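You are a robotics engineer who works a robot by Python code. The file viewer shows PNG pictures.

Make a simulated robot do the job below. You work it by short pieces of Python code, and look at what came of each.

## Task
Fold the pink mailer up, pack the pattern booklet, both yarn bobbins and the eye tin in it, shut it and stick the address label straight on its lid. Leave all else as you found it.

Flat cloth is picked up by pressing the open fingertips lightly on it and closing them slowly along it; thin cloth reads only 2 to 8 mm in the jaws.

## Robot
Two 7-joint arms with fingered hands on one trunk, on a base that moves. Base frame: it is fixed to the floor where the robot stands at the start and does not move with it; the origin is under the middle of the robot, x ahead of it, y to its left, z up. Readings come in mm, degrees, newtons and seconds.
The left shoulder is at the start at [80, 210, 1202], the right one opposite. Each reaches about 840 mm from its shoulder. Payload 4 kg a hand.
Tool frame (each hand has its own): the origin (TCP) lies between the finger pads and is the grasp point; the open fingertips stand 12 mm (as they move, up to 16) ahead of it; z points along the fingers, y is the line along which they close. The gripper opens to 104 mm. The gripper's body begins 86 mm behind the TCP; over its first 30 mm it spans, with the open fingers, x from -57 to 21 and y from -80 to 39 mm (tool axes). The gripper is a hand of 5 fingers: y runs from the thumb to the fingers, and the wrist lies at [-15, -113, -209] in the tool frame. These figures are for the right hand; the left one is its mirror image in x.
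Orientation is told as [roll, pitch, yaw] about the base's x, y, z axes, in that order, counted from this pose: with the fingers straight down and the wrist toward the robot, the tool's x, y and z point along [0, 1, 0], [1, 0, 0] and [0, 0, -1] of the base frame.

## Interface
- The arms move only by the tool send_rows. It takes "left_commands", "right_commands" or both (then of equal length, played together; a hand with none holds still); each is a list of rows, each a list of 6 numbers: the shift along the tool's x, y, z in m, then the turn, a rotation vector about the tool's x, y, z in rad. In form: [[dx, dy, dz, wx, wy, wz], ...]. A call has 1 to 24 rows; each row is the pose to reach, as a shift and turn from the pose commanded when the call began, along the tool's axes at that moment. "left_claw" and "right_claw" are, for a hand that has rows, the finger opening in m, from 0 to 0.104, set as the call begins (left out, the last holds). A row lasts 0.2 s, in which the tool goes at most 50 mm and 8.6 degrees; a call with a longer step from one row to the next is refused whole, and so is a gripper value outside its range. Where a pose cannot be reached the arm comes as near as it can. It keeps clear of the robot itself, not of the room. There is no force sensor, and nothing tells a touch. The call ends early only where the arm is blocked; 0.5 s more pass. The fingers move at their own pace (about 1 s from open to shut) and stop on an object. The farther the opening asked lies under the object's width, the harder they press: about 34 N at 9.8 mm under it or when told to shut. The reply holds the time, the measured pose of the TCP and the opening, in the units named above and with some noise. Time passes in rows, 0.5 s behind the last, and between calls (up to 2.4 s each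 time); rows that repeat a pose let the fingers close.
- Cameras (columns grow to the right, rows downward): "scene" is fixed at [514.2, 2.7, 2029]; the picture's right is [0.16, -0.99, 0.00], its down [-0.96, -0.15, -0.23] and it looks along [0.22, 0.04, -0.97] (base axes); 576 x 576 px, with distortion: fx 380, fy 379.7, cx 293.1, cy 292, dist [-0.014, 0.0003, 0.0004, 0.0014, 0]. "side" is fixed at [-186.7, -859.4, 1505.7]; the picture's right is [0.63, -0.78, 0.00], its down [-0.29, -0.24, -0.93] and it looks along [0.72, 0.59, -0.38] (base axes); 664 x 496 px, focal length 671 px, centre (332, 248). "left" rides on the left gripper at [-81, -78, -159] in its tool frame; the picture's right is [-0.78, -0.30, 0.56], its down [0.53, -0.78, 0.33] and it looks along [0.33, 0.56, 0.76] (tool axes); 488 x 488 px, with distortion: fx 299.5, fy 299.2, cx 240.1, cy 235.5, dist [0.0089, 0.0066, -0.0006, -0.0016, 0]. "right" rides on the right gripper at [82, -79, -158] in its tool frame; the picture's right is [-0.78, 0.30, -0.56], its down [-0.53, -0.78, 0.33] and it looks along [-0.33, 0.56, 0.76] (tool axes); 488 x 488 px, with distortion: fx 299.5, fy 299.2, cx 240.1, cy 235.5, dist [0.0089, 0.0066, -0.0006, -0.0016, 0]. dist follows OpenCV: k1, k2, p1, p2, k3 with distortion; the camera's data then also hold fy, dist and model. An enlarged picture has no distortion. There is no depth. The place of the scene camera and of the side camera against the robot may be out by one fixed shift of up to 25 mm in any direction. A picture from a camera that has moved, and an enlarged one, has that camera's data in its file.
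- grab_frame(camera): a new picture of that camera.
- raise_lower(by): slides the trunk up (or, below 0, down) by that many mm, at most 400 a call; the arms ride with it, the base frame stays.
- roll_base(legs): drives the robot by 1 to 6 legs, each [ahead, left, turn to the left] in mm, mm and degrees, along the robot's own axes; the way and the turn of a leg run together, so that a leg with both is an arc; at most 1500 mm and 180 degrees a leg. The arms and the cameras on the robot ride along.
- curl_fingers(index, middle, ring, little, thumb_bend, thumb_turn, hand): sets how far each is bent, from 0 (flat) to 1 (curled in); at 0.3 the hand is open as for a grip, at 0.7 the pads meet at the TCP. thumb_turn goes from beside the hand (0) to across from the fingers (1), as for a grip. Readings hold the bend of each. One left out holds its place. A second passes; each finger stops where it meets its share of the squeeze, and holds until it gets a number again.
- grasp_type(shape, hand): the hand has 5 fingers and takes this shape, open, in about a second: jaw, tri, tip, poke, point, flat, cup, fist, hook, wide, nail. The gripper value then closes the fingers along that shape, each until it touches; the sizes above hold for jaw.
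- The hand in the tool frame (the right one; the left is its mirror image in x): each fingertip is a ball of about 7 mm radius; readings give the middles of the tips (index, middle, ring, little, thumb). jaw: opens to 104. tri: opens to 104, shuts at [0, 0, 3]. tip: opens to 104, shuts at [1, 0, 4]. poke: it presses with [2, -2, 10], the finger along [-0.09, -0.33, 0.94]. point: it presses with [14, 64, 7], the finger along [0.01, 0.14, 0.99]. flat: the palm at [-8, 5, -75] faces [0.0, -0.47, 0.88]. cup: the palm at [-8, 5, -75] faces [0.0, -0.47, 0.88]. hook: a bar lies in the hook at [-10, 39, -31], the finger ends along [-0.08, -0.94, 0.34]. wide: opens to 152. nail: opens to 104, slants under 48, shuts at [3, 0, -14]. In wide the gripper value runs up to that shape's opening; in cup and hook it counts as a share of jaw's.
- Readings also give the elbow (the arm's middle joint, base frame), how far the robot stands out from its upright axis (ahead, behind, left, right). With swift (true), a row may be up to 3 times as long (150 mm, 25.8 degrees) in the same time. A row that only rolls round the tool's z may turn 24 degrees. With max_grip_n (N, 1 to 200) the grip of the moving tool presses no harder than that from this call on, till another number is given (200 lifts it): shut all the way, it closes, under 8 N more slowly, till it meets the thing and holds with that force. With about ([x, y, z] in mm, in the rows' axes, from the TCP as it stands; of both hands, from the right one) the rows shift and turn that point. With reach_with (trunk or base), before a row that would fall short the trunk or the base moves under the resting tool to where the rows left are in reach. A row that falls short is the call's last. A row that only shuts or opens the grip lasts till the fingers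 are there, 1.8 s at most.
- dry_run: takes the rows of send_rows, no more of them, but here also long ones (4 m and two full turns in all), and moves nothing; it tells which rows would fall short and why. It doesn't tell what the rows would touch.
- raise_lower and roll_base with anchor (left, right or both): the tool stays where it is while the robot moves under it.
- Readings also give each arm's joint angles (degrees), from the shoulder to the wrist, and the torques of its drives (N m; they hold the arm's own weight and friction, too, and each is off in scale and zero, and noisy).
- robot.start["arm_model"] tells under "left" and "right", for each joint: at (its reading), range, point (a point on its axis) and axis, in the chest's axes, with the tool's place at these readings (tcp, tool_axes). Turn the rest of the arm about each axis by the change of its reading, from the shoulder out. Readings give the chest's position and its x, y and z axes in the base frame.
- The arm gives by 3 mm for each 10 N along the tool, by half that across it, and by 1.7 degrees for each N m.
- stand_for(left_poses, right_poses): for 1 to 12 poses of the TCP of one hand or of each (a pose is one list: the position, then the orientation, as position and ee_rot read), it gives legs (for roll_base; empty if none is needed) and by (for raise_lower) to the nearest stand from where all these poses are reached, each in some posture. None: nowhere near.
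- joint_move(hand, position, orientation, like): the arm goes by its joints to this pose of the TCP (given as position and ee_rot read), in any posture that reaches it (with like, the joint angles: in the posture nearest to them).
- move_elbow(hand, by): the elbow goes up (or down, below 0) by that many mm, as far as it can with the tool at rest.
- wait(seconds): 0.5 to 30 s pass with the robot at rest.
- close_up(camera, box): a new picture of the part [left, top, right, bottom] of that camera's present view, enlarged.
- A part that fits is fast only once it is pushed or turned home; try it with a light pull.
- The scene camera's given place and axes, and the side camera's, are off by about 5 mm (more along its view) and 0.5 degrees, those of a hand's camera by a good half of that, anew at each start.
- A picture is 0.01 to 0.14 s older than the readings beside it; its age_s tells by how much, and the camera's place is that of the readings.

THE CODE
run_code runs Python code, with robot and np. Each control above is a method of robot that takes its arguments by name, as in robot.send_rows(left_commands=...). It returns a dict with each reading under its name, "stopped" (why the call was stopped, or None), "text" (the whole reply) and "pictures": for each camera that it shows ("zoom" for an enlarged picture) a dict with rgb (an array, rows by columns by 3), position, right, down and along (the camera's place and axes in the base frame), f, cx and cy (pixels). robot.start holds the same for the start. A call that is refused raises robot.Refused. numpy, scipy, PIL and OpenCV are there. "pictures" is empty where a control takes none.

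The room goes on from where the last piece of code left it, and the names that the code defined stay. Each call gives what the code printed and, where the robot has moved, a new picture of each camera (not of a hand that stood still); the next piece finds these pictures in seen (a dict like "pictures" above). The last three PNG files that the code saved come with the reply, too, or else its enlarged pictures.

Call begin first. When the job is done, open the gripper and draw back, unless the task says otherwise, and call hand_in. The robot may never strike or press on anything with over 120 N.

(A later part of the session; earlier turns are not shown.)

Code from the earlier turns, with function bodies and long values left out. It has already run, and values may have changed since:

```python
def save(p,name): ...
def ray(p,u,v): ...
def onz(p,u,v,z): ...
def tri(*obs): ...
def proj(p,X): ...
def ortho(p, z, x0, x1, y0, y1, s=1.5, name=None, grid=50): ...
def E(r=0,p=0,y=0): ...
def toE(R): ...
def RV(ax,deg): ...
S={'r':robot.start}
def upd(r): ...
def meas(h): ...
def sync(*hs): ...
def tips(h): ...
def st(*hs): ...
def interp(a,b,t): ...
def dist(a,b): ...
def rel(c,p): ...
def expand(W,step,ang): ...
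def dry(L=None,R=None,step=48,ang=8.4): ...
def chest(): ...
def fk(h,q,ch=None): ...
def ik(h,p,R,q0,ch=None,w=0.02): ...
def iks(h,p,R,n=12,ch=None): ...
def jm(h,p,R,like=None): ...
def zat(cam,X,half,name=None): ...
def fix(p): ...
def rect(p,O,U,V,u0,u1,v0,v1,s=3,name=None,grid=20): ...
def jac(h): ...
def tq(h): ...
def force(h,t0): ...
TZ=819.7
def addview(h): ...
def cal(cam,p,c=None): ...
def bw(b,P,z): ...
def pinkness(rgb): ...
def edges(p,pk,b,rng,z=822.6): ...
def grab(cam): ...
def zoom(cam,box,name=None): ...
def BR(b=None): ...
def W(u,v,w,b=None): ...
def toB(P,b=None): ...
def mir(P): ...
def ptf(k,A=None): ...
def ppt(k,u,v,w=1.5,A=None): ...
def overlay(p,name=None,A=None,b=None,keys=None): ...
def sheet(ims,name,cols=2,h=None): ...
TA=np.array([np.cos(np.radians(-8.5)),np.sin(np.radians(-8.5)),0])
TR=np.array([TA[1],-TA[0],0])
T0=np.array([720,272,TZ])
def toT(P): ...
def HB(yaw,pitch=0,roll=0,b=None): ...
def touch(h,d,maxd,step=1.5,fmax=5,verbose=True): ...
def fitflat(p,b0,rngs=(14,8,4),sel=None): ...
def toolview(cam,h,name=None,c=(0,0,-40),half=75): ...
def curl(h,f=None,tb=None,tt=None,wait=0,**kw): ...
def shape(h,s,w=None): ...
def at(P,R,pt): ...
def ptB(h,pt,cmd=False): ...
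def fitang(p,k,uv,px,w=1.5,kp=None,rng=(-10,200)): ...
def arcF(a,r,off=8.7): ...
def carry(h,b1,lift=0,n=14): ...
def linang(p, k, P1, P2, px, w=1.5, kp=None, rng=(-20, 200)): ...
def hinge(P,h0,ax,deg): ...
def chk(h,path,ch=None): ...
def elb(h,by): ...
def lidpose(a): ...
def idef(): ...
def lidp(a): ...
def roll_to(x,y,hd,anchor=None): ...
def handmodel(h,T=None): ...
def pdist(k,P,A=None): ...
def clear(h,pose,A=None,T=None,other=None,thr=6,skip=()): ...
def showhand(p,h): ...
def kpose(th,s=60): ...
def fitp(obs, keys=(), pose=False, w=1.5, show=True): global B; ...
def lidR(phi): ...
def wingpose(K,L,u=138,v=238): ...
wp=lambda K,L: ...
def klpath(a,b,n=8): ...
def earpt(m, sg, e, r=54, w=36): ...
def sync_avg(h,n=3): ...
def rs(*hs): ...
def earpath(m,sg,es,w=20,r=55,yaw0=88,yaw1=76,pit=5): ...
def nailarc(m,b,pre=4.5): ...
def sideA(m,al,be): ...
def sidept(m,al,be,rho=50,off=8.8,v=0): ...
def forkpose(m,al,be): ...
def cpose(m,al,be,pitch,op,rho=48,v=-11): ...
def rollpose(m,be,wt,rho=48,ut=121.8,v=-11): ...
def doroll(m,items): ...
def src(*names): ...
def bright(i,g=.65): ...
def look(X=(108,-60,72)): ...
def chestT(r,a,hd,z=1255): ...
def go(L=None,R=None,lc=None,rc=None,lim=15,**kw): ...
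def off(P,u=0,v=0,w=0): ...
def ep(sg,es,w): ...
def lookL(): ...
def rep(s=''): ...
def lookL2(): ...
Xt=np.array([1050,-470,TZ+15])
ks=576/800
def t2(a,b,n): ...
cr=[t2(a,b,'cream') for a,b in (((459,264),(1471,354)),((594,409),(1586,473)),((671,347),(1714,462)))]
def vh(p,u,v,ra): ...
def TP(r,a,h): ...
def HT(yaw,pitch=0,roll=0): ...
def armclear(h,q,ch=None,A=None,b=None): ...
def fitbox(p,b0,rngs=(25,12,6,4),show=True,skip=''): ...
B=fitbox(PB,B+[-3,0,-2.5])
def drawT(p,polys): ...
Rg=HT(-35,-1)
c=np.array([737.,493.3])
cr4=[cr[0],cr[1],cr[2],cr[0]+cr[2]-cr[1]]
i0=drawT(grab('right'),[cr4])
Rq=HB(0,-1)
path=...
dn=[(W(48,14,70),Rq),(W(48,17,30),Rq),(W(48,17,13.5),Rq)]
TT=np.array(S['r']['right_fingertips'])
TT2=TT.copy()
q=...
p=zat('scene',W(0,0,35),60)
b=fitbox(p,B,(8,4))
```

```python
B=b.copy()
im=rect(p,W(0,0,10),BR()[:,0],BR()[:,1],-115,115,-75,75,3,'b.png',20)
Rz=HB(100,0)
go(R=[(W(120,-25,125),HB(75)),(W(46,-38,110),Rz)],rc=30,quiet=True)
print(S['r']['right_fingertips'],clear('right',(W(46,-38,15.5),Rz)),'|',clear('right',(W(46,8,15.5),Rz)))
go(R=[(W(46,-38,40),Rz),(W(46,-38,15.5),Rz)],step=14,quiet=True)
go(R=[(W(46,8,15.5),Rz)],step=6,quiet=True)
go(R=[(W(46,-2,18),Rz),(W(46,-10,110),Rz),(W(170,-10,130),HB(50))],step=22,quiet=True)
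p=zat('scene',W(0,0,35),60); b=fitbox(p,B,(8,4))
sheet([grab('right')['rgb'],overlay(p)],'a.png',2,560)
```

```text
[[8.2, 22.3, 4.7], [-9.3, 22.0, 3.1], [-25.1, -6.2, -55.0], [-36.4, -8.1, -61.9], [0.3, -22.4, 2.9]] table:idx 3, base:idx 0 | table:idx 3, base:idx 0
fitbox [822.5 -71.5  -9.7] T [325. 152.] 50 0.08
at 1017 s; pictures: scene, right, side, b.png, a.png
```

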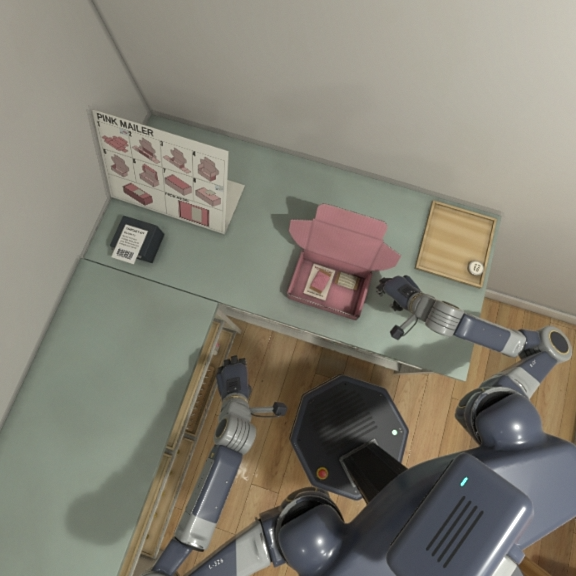

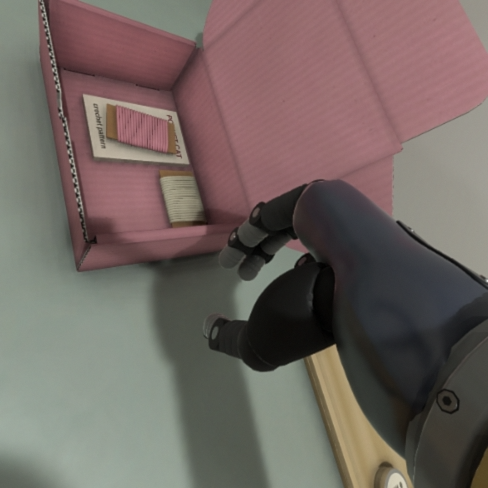

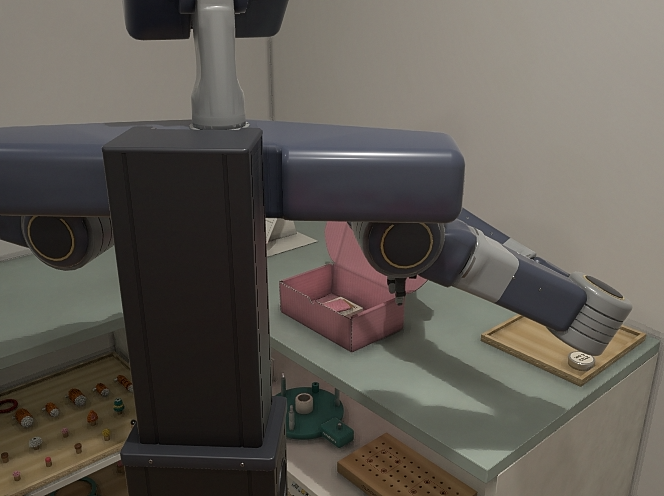

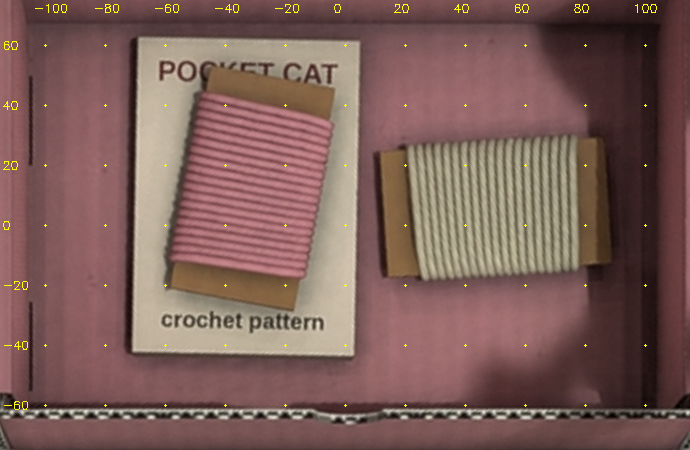

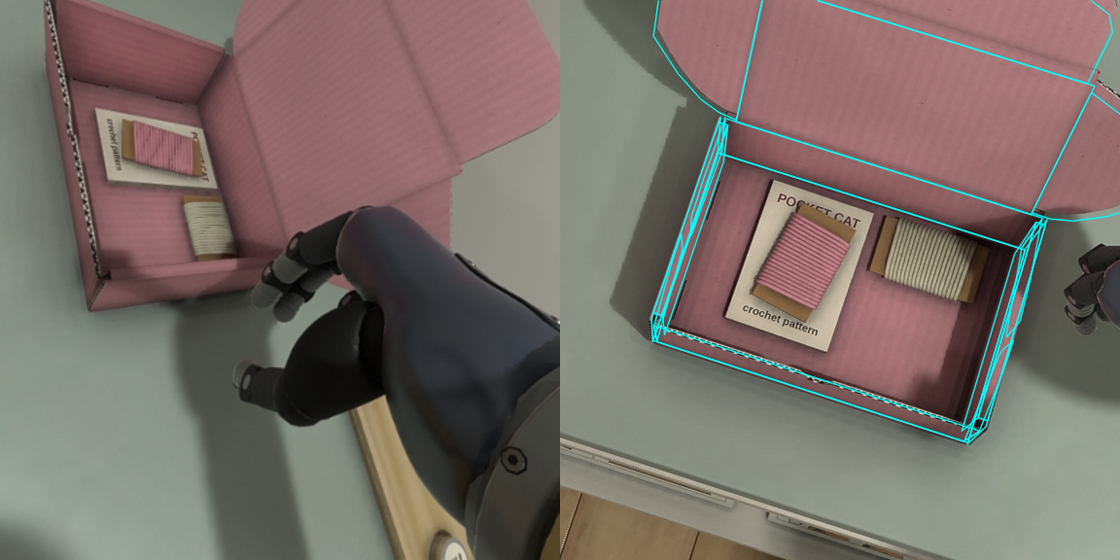

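```python
B=b.copy()
Rg=HT(5,-1); c=np.array([764.,354.])
go(R=[(TP(620,200,140),HT(35)),(TP(740,320,100),HT(10)),(TP(*c,55),Rg)],rc=60)
circ=[(c[0]+23.5*np.cos(t),c[1]+23.5*np.sin(t),23.5) for t in np.linspace(0,6.28,24)]
print(toT(S['r']['right_elbow']),[toT(x).round(1).tolist() for x in tips('right')[[0,1,4]]])
sheet([drawT(grab('right'),[circ]),drawT(zat('side',TP(*c,35),35),[circ])],'a.png',2,560)
```

```text
right pos [ 958.4 -535.8  874.2] rot [ 0.  -1.  -3.5] err [ 1.2  0.1 -0.5] aerr [-0.  0.  0.] w 57.6 q [ 91.  31. -45.  94.  24. -77.   0.]
[820.6 -28.  118. ] [[752.6, 390.3, 51.6], [768.2, 392.8, 51.6], [767.1, 317.1, 51.3]]
at 1021 s; pictures: scene, right, side, a.png
```

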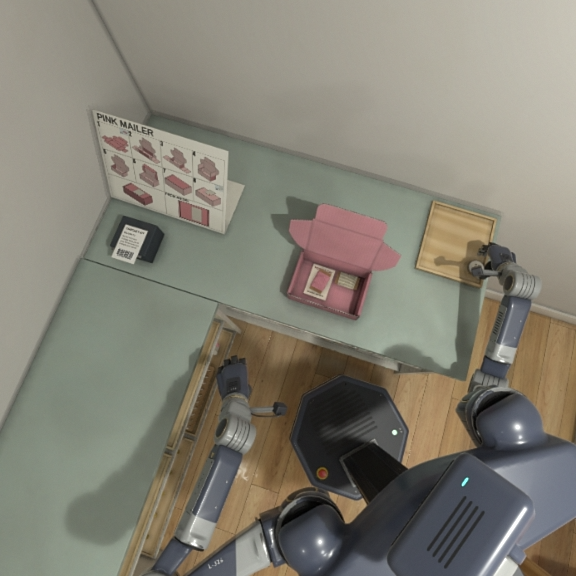

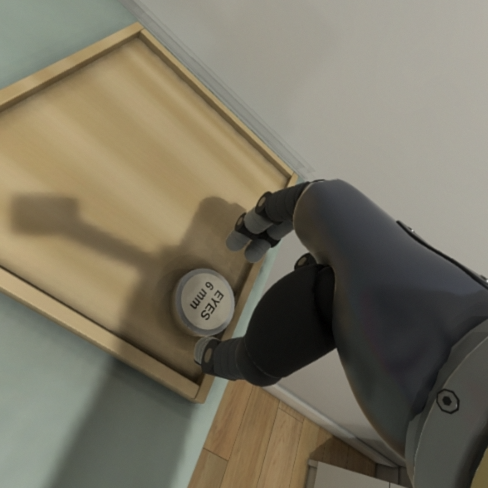

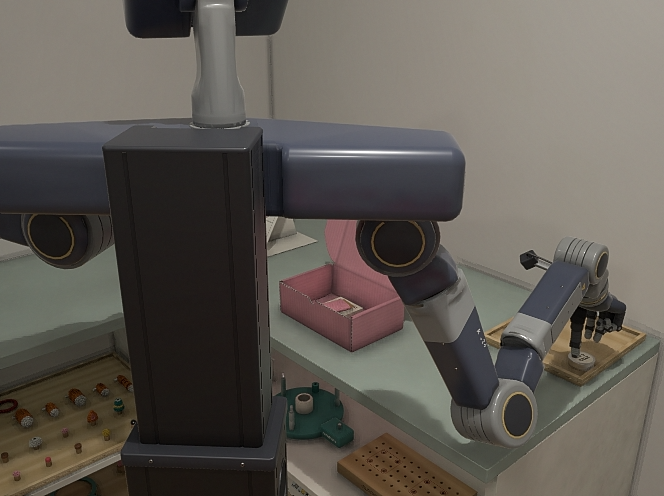

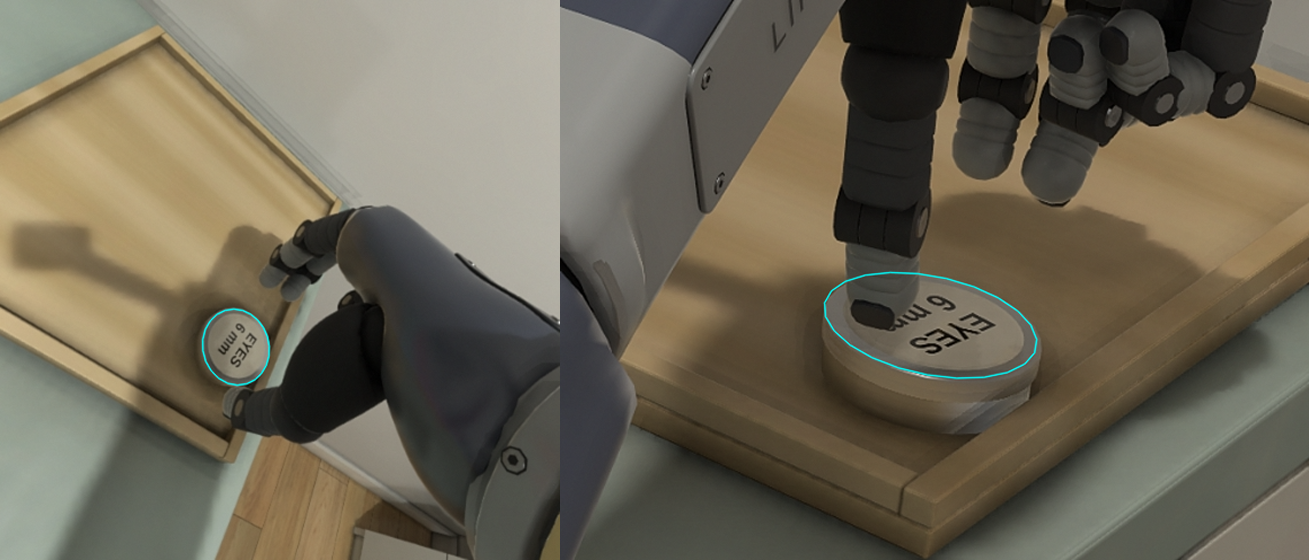

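```python
elb('right',70); c=np.array([764.,356.])
go(R=[(TP(*c,32),Rg)],step=12,quiet=True); go(R=[(TP(*c,20),Rg)],step=5,hold=1,quiet=True)
print([toT(x).round(1).tolist() for x in tips('right')[[0,1,4]]],toT(S['r']['right_elbow']))
go(rc=25,max_grip_n=10,hold=6,quiet=True); print(S['r']['right_grip_width'],[toT(x).round(1).tolist() for x in tips('right')[[0,1,4]]])
go(R=[(TP(c[0]-4,c[1],48),Rg)],step=6,hold=1,quiet=True); print(S['r']['right_grip_width'])
sheet([grab('right')['rgb'],zat('side',TP(*c,35),35)['rgb']],'a.png',2,520)
```

```text
right elbow [ 603. -161.  192.] [106.  52. -79.  94.  38. -66.  21.] None
[[752.1, 390.0, 17.4], [767.8, 392.5, 17.4], [766.7, 316.8, 17.2]] [909.6 -31.2 170.7]
39.8 [[752.1, 381.5, 16.9], [769.5, 382.8, 16.8], [765.8, 326.5, 17.3]]
39.8
at 1027 s; pictures: scene, right, side, a.png
```

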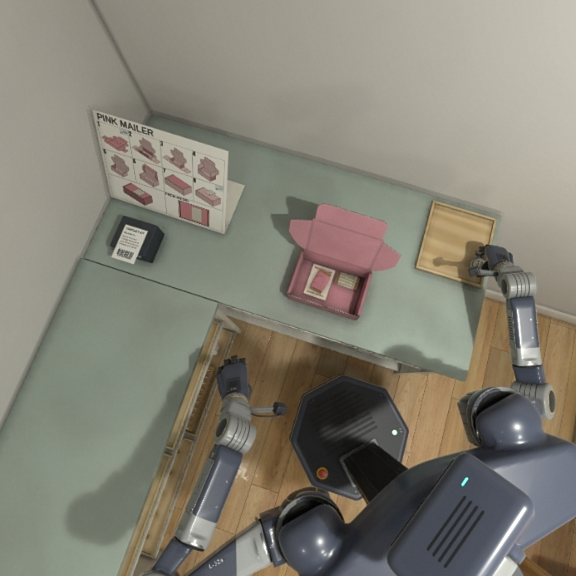

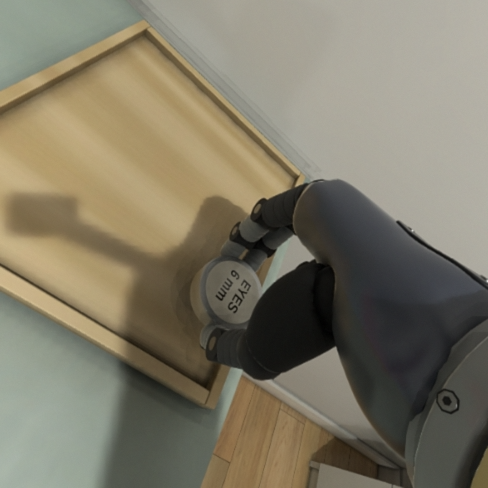

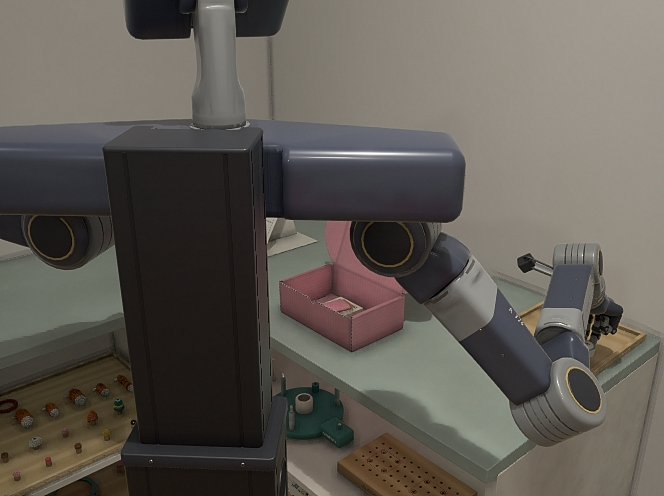

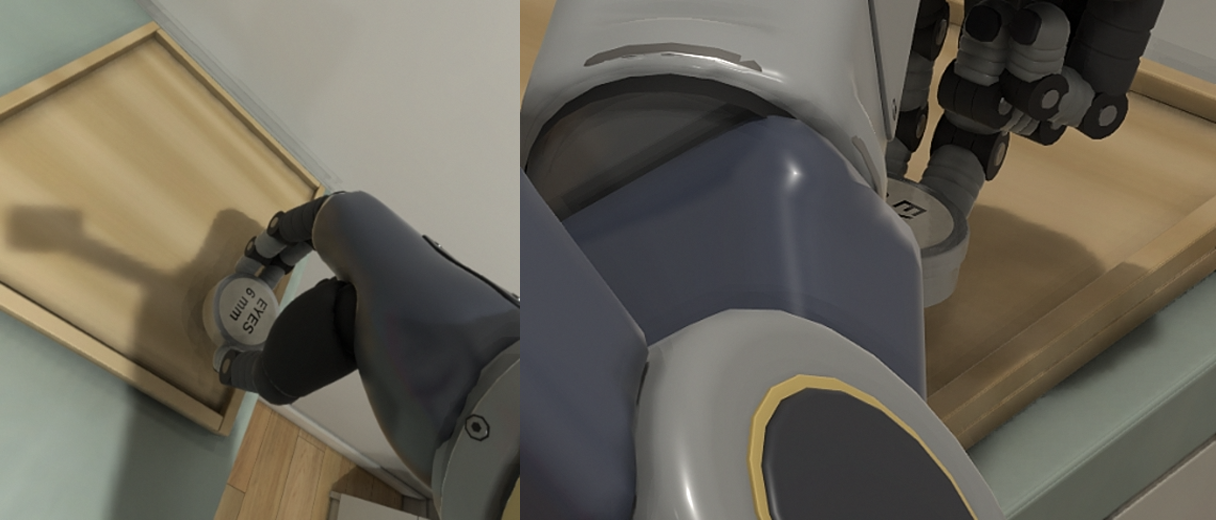

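```python
Rp=HB(90,-1)
go(R=[(TP(700,320,70),HT(15,-1)),(TP(600,210,105),HT(45,-1)),(W(150,-8,118),HB(80,-1)),(W(49,-8,112),Rp)],step=20,quiet=True)
print(S['r']['right_grip_width'],toT(S['r']['right_elbow'])); i0=grab('right')['rgb']
if S['r']['right_grip_width']>35:
    go(R=[(W(49,-8,30),Rp)],step=14,quiet=True)
    go(R=[(W(49,-8,13.8),Rp)],step=5,hold=1)
    go(rc=56,hold=3,quiet=True)
    go(R=[(W(49,-8,45),Rp),(W(49,-10,120),Rp)],step=20,quiet=True)
    go(R=[(W(190,-20,140),HB(60))],quiet=True,max_grip_n=200)
p=zat('scene',W(0,0,35),60); b=fitbox(p,B,(8,4))
sheet([i0,grab('right')['rgb'],p['rgb']],'a.png',3,560)
```

```text
24.2 [770.6 129.5 214.8]
fitbox [822.5 -71.5  -9.6] T [325. 152.] 45 0.07
at 1034 s; pictures: scene, right, side, a.png
```

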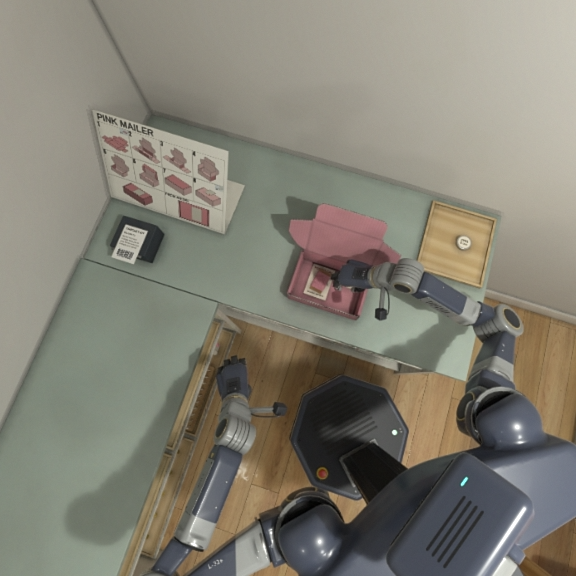

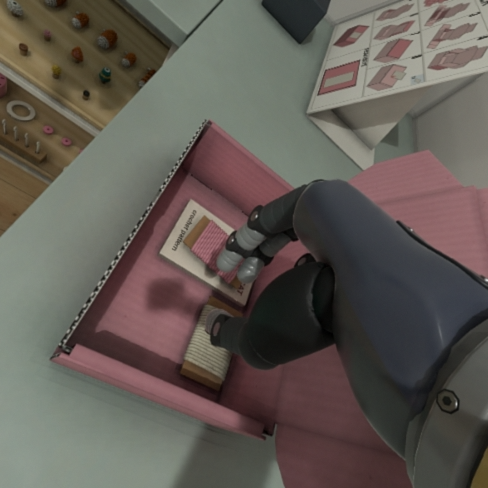

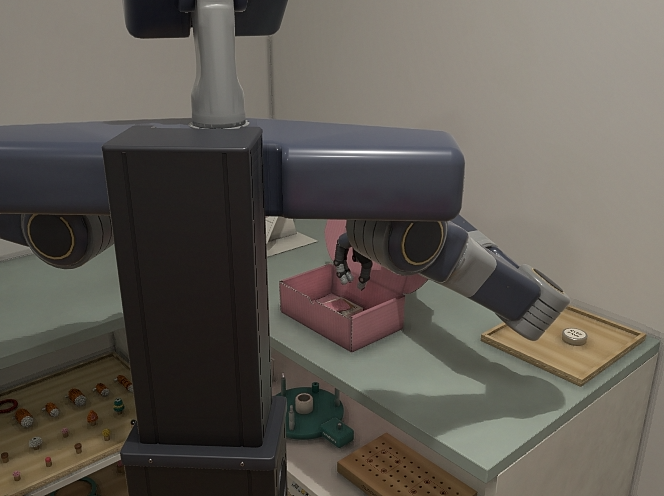

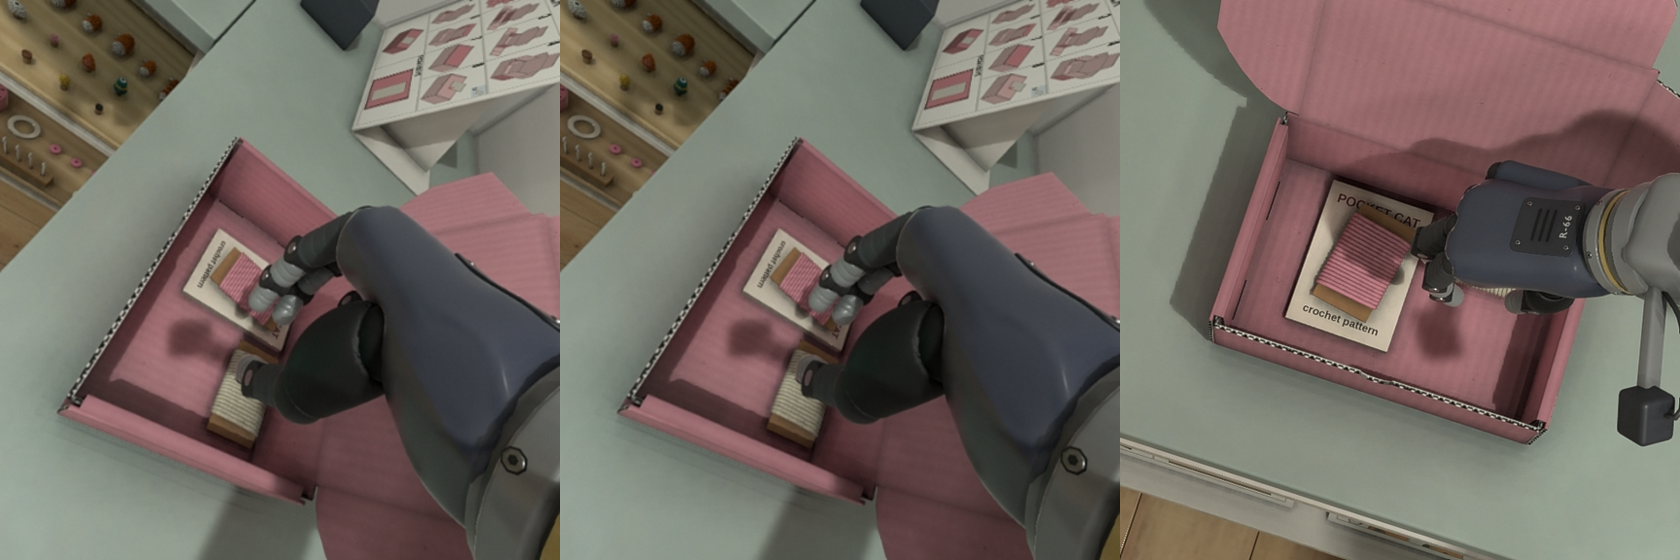

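```python
ps=zat('scene',Xt,46); pd=zat('side',Xt,62)
sheet([ps['rgb'],pd['rgb']],'a.png',2,800)
o=rect(ps,T0+np.array([0,0,16]),TR,TA,560,840,280,620,3,'b.png',20)
```

```text
at 1034 s; pictures: a.png, b.png
```

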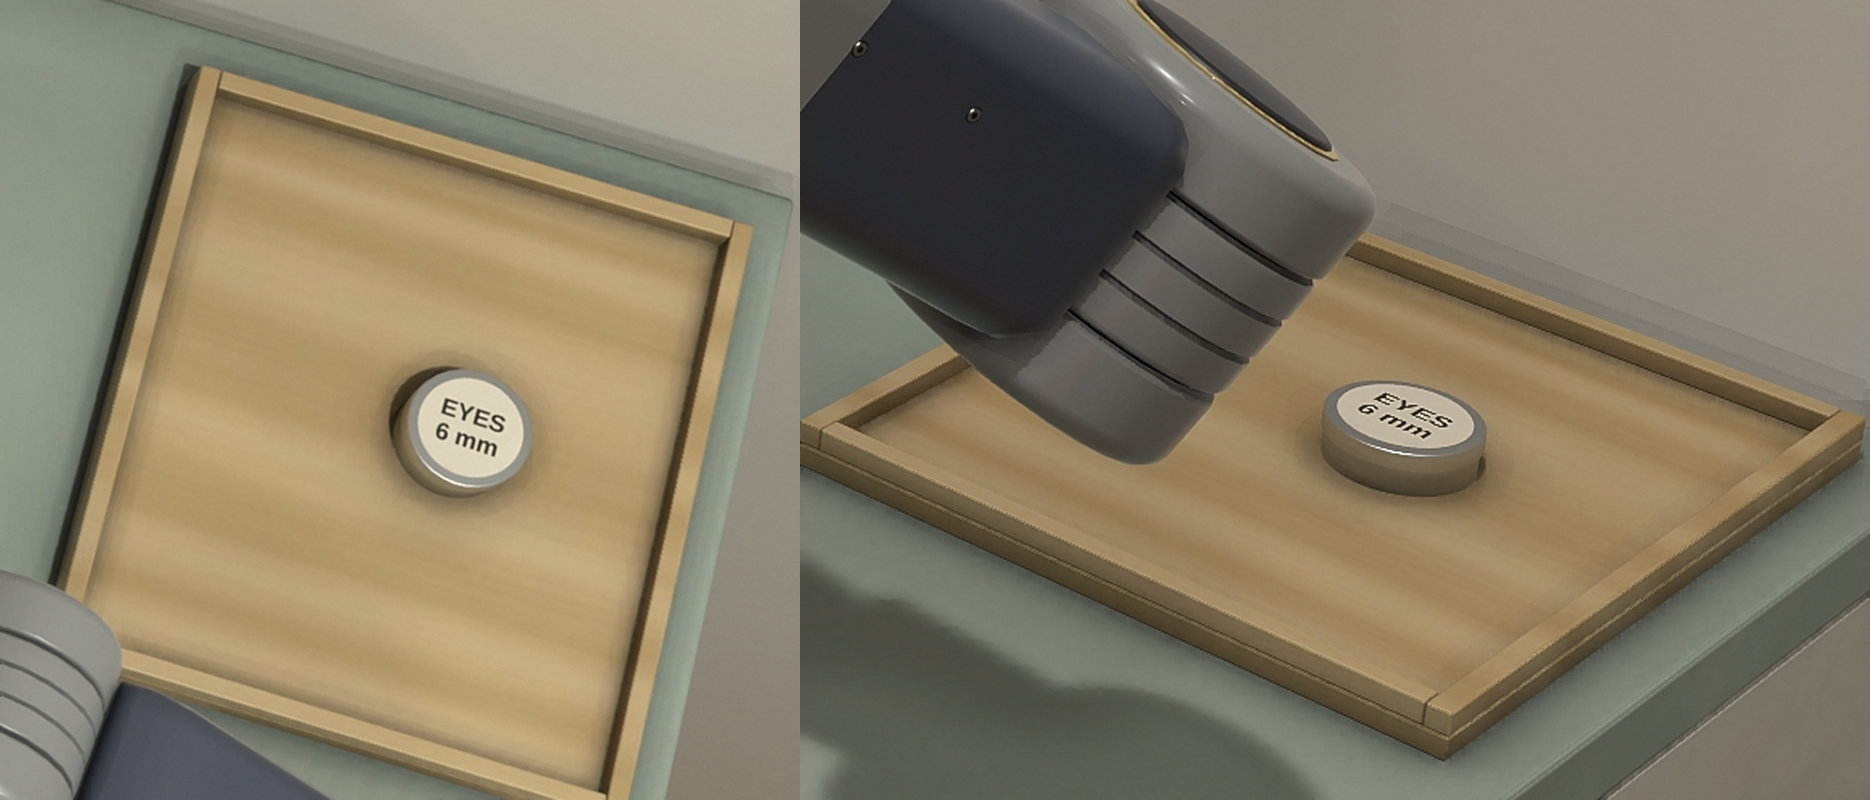

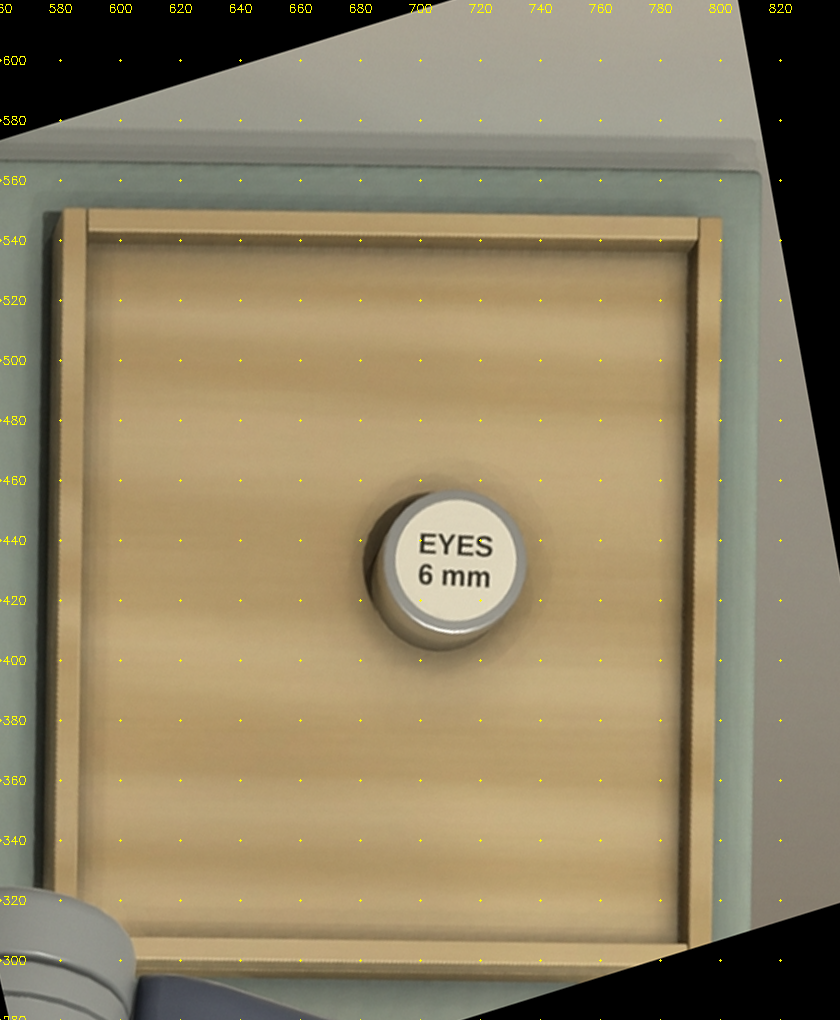

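```python
c=toT(onz(ps,470*ks,428*ks,TZ+23.5))[:2]; print(c)
Rg=HT(25,-1)
go(R=[(W(170,-10,130),HB(60)),(TP(620,250,120),HT(40)),(TP(*c,60),Rg)],rc=62,quiet=True); rs('right')
circ=[(c[0]+23.5*np.cos(t),c[1]+23.5*np.sin(t),23.5) for t in np.linspace(0,6.28,24)]
i0=drawT(grab('right'),[circ])
go(R=[(TP(*c,32),Rg)],step=12,quiet=True); go(R=[(TP(*c,19),Rg)],step=5,hold=1,quiet=True)
def rt(): print(S['r']['right_grip_width'],np.array(S['r']['right_fingertips'])[[0,1,4]].tolist(),toT(meas('right')[0]).round(1))
rt()
go(rc=30,max_grip_n=5,hold=10,quiet=True); rt()
ims=[zat('side',TP(*c,25),20)['rgb']]
go(R=[(TP(*c,27),Rg)],step=3,hold=1,quiet=True); rt(); ims.append(zat('side',TP(*c,25),20)['rgb'])
upd(robot.wait(seconds=5)); rt(); ims.append(zat('side',TP(*c,25),20)['rgb'])
sheet([i0]+ims,'a.png',2,520)
```

```text
[709.4 429.1]
right pos [1040.4 -493.4  879.5] rot [ 0.  -0.9 16.5] err [ 0.9 -0.3 -0.2] aerr [-0.   0.1  0. ] w 61.4 q [ 86.  56. -65.  72.  54. -61.  -7.]
61.4 [[8.8, 37.9, 3.9], [-9.4, 37.8, 4.6], [-0.1, -38.1, 3.7]] [708.5 428.9  20. ]
40.9 [[8.7, 26.7, 4.0], [-9.2, 26.0, 3.1], [-1.5, -32.0, 2.9]] [708.2 428.8  20.1]
40.9 [[8.7, 26.7, 4.0], [-9.2, 26.0, 3.1], [-1.0, -30.9, 2.4]] [709.3 429.4  26.7]
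41.6 [[8.1, 25.9, 4.1], [-8.5, 25.7, 3.6], [0.5, -31.0, 3.5]] [709.4 429.5  26.7]
at 1049 s; pictures: scene, right, side, a.png
```

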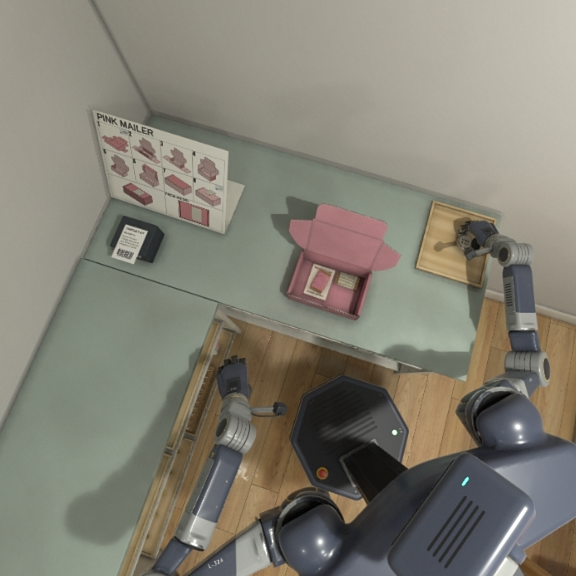

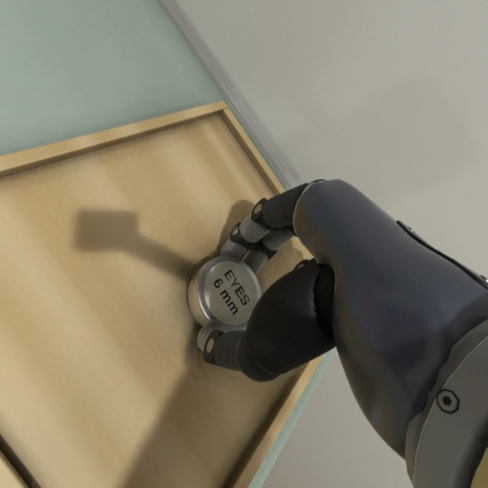

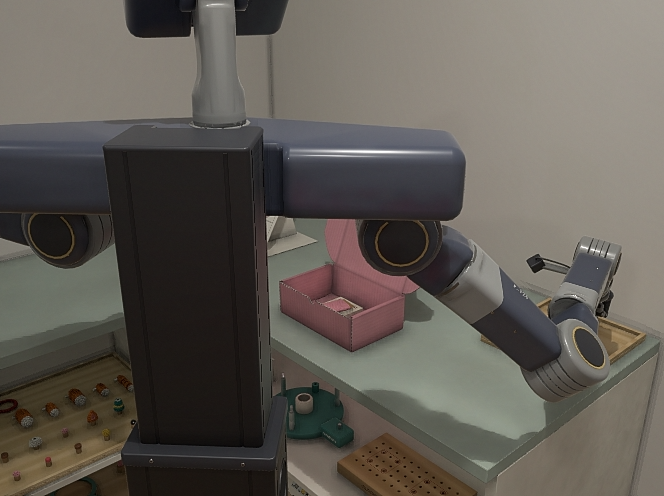

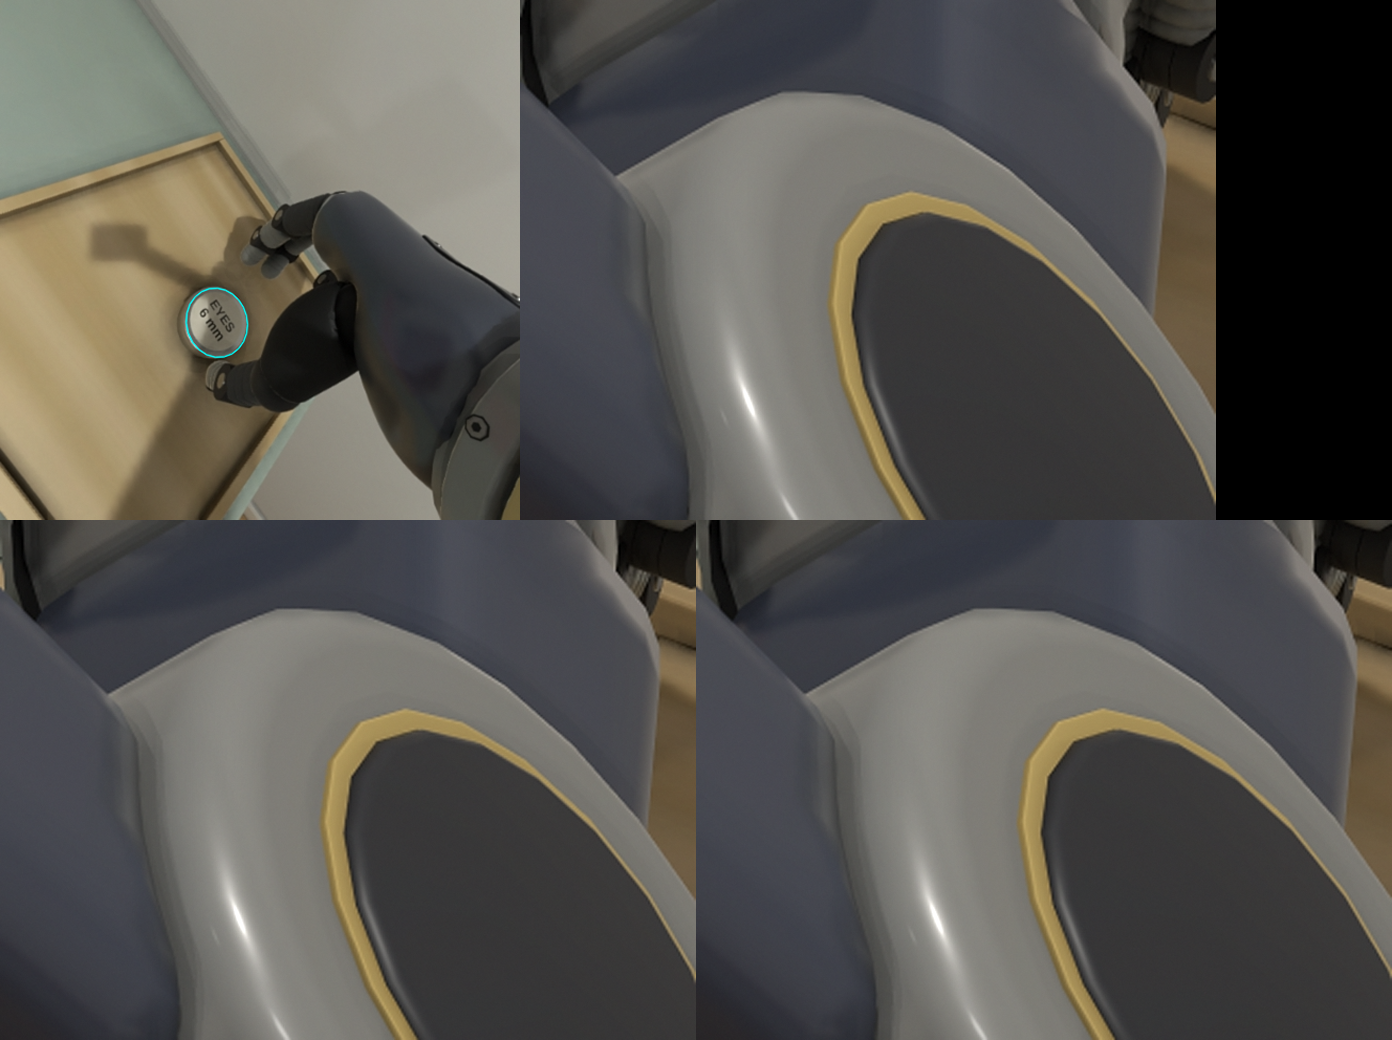

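```python
def zt(): return zoom('right',[170,220,300,370])['rgb'] if False else zat('right',meas('right')[0],62)['rgb']
ims=[zt()]
go(R=[(TP(670,380,28),HT(45,-1))],step=8,ang=3,quiet=True); rt(); ims.append(zt())
go(R=[(TP(640,350,30),HT(65,-1))],step=8,ang=3,quiet=True); rt(); ims.append(zt())
sheet([bright(i,.8) for i in ims],'a.png',3,520)
```

```text
42.2 [[8.1, 25.9, 4.1], [-7.7, 26.8, 2.7], [0.2, -31.2, 3.2]] [670.3 380.5  29.4]
40.9 [[8.1, 25.9, 4.1], [-7.7, 26.8, 2.7], [0.2, -31.2, 3.2]] [639.7 350.1  30.1]
at 1053 s; pictures: scene, right, side, a.png
```

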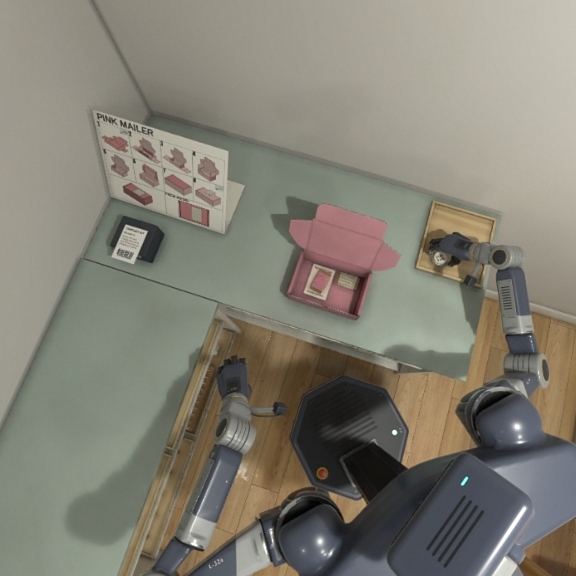

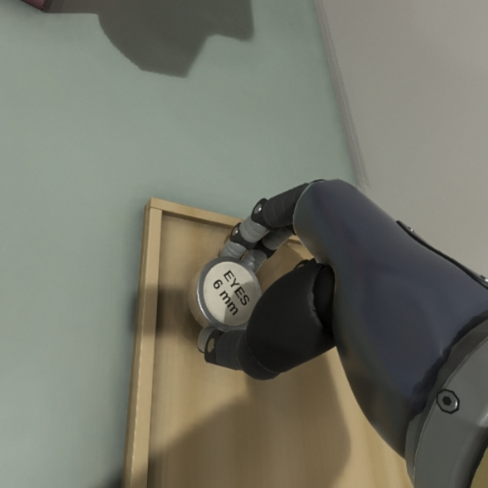

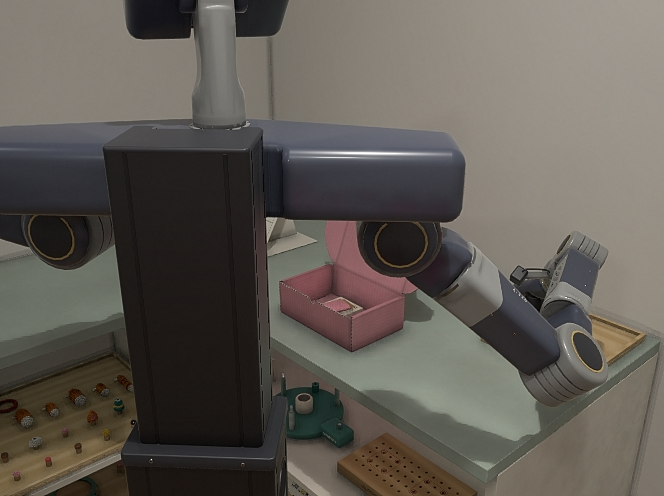

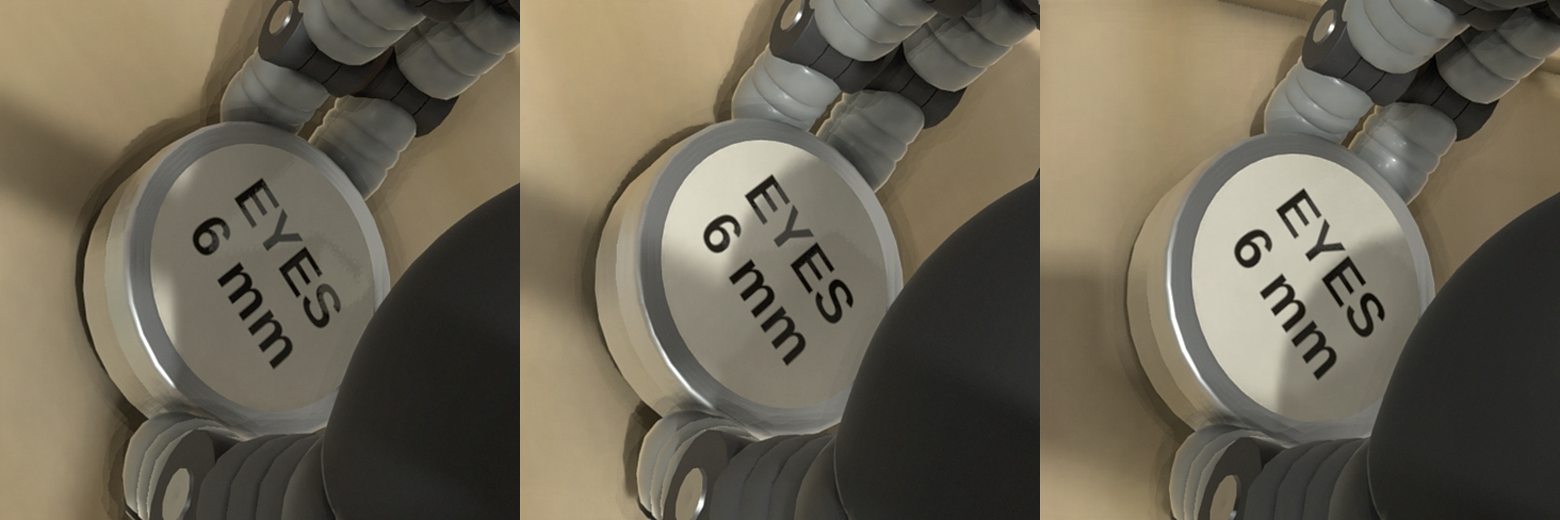

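```python
go(R=[(TP(635,340,38),HT(68,-1)),(TP(610,260,36),HT(78,-1)),(TP(560,170,28),HT(86,-1)),(W(180,-8,28),Rp)],step=10,ang=3,quiet=True); rt(); ims=[zt()]
if S['r']['right_grip_width']>37:
    go(R=[(W(178,-8,98),Rp),(W(165,-8,102),Rp),(W(60,-8,102),Rp),(W(49,-8,92),Rp),(W(49,-8,30),Rp)],step=10,quiet=True); rt(); ims.append(zt())
if S['r']['right_grip_width']>37:
    go(R=[(W(49,-8,13.5),Rp)],step=4,hold=1)
    go(rc=56,hold=3,quiet=True)
    go(R=[(W(49,-8,45),Rp),(W(49,-10,120),Rp)],step=20,quiet=True)
    go(R=[(W(190,-20,140),HB(60))],quiet=True,max_grip_n=200)
p=zat('scene',W(0,0,35),60); b=fitbox(p,B,(8,4))
sheet(ims+[grab('right')['rgb'],p['rgb']],'a.png',2,560)
```

```text
40.4 [[8.5, 25.9, 3.6], [-8.1, 25.9, 4.2], [-1.0, -30.6, 2.8]] [505.2 139.5  28.6]
41.4 [[8.5, 25.9, 3.6], [-7.5, 25.4, 4.2], [-0.5, -31.4, 2.2]] [373.9 142.1  30.6]
right pos [ 806.8 -119.7  836.2] rot [ 0.  -1.1 80.4] err [ 0.4 -1.2  3. ] aerr [ 0.1 -0.   0.1] w 41.5 q [ 58.  41. -79.  94.  53. -64. -19.]
fitbox [822.5 -71.5  -9.6] T [325. 152.] 50 0.06
at 1073 s; pictures: scene, right, side, a.png
```

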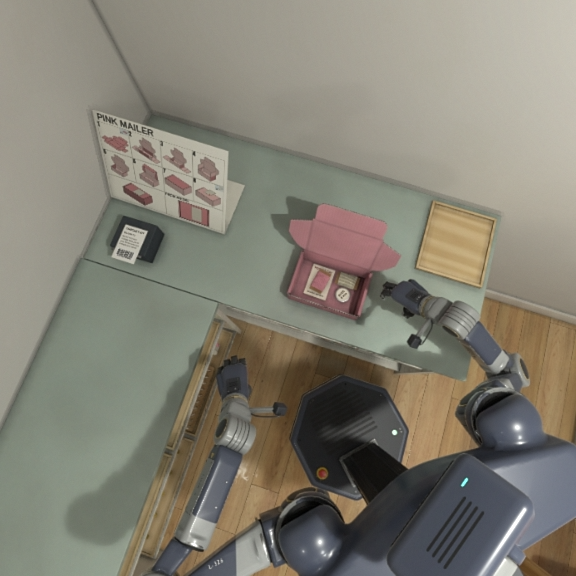

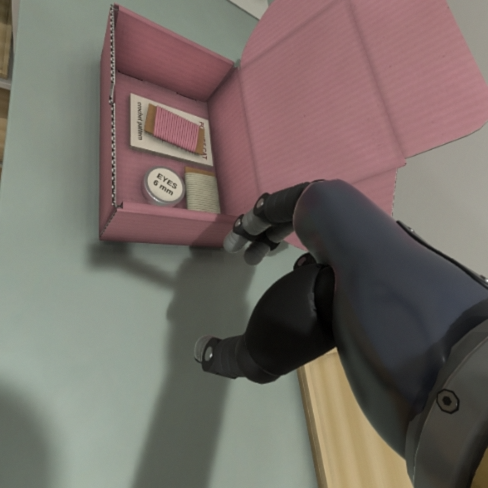

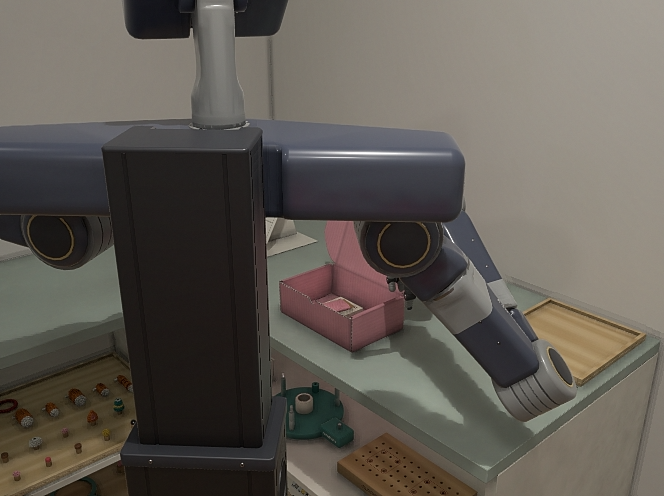

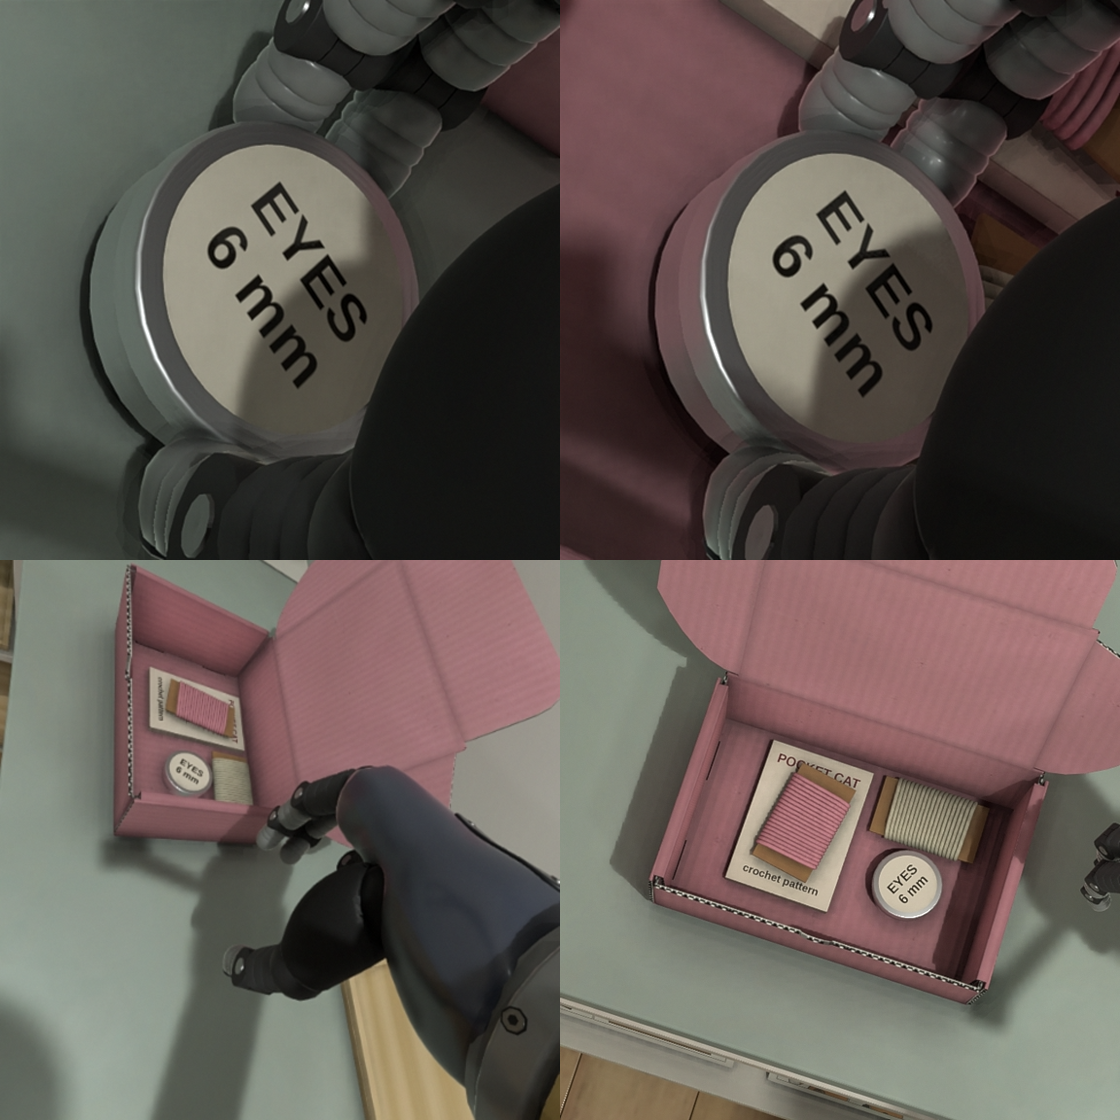

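```python
B=b.copy()
p1=zoom('scene',[92,150,162,220]); p2=zoom('scene',[158,160,230,232]); p3=zoom('left',[60,0,220,150])
sheet([bright(p['rgb'],.9) for p in (p1,p2,p3)],'a.png',2,750); print(toT(S['r']['right_elbow']))
```

```text
[847.3  29.9 160.3]
at 1073 s; pictures: a.png
```

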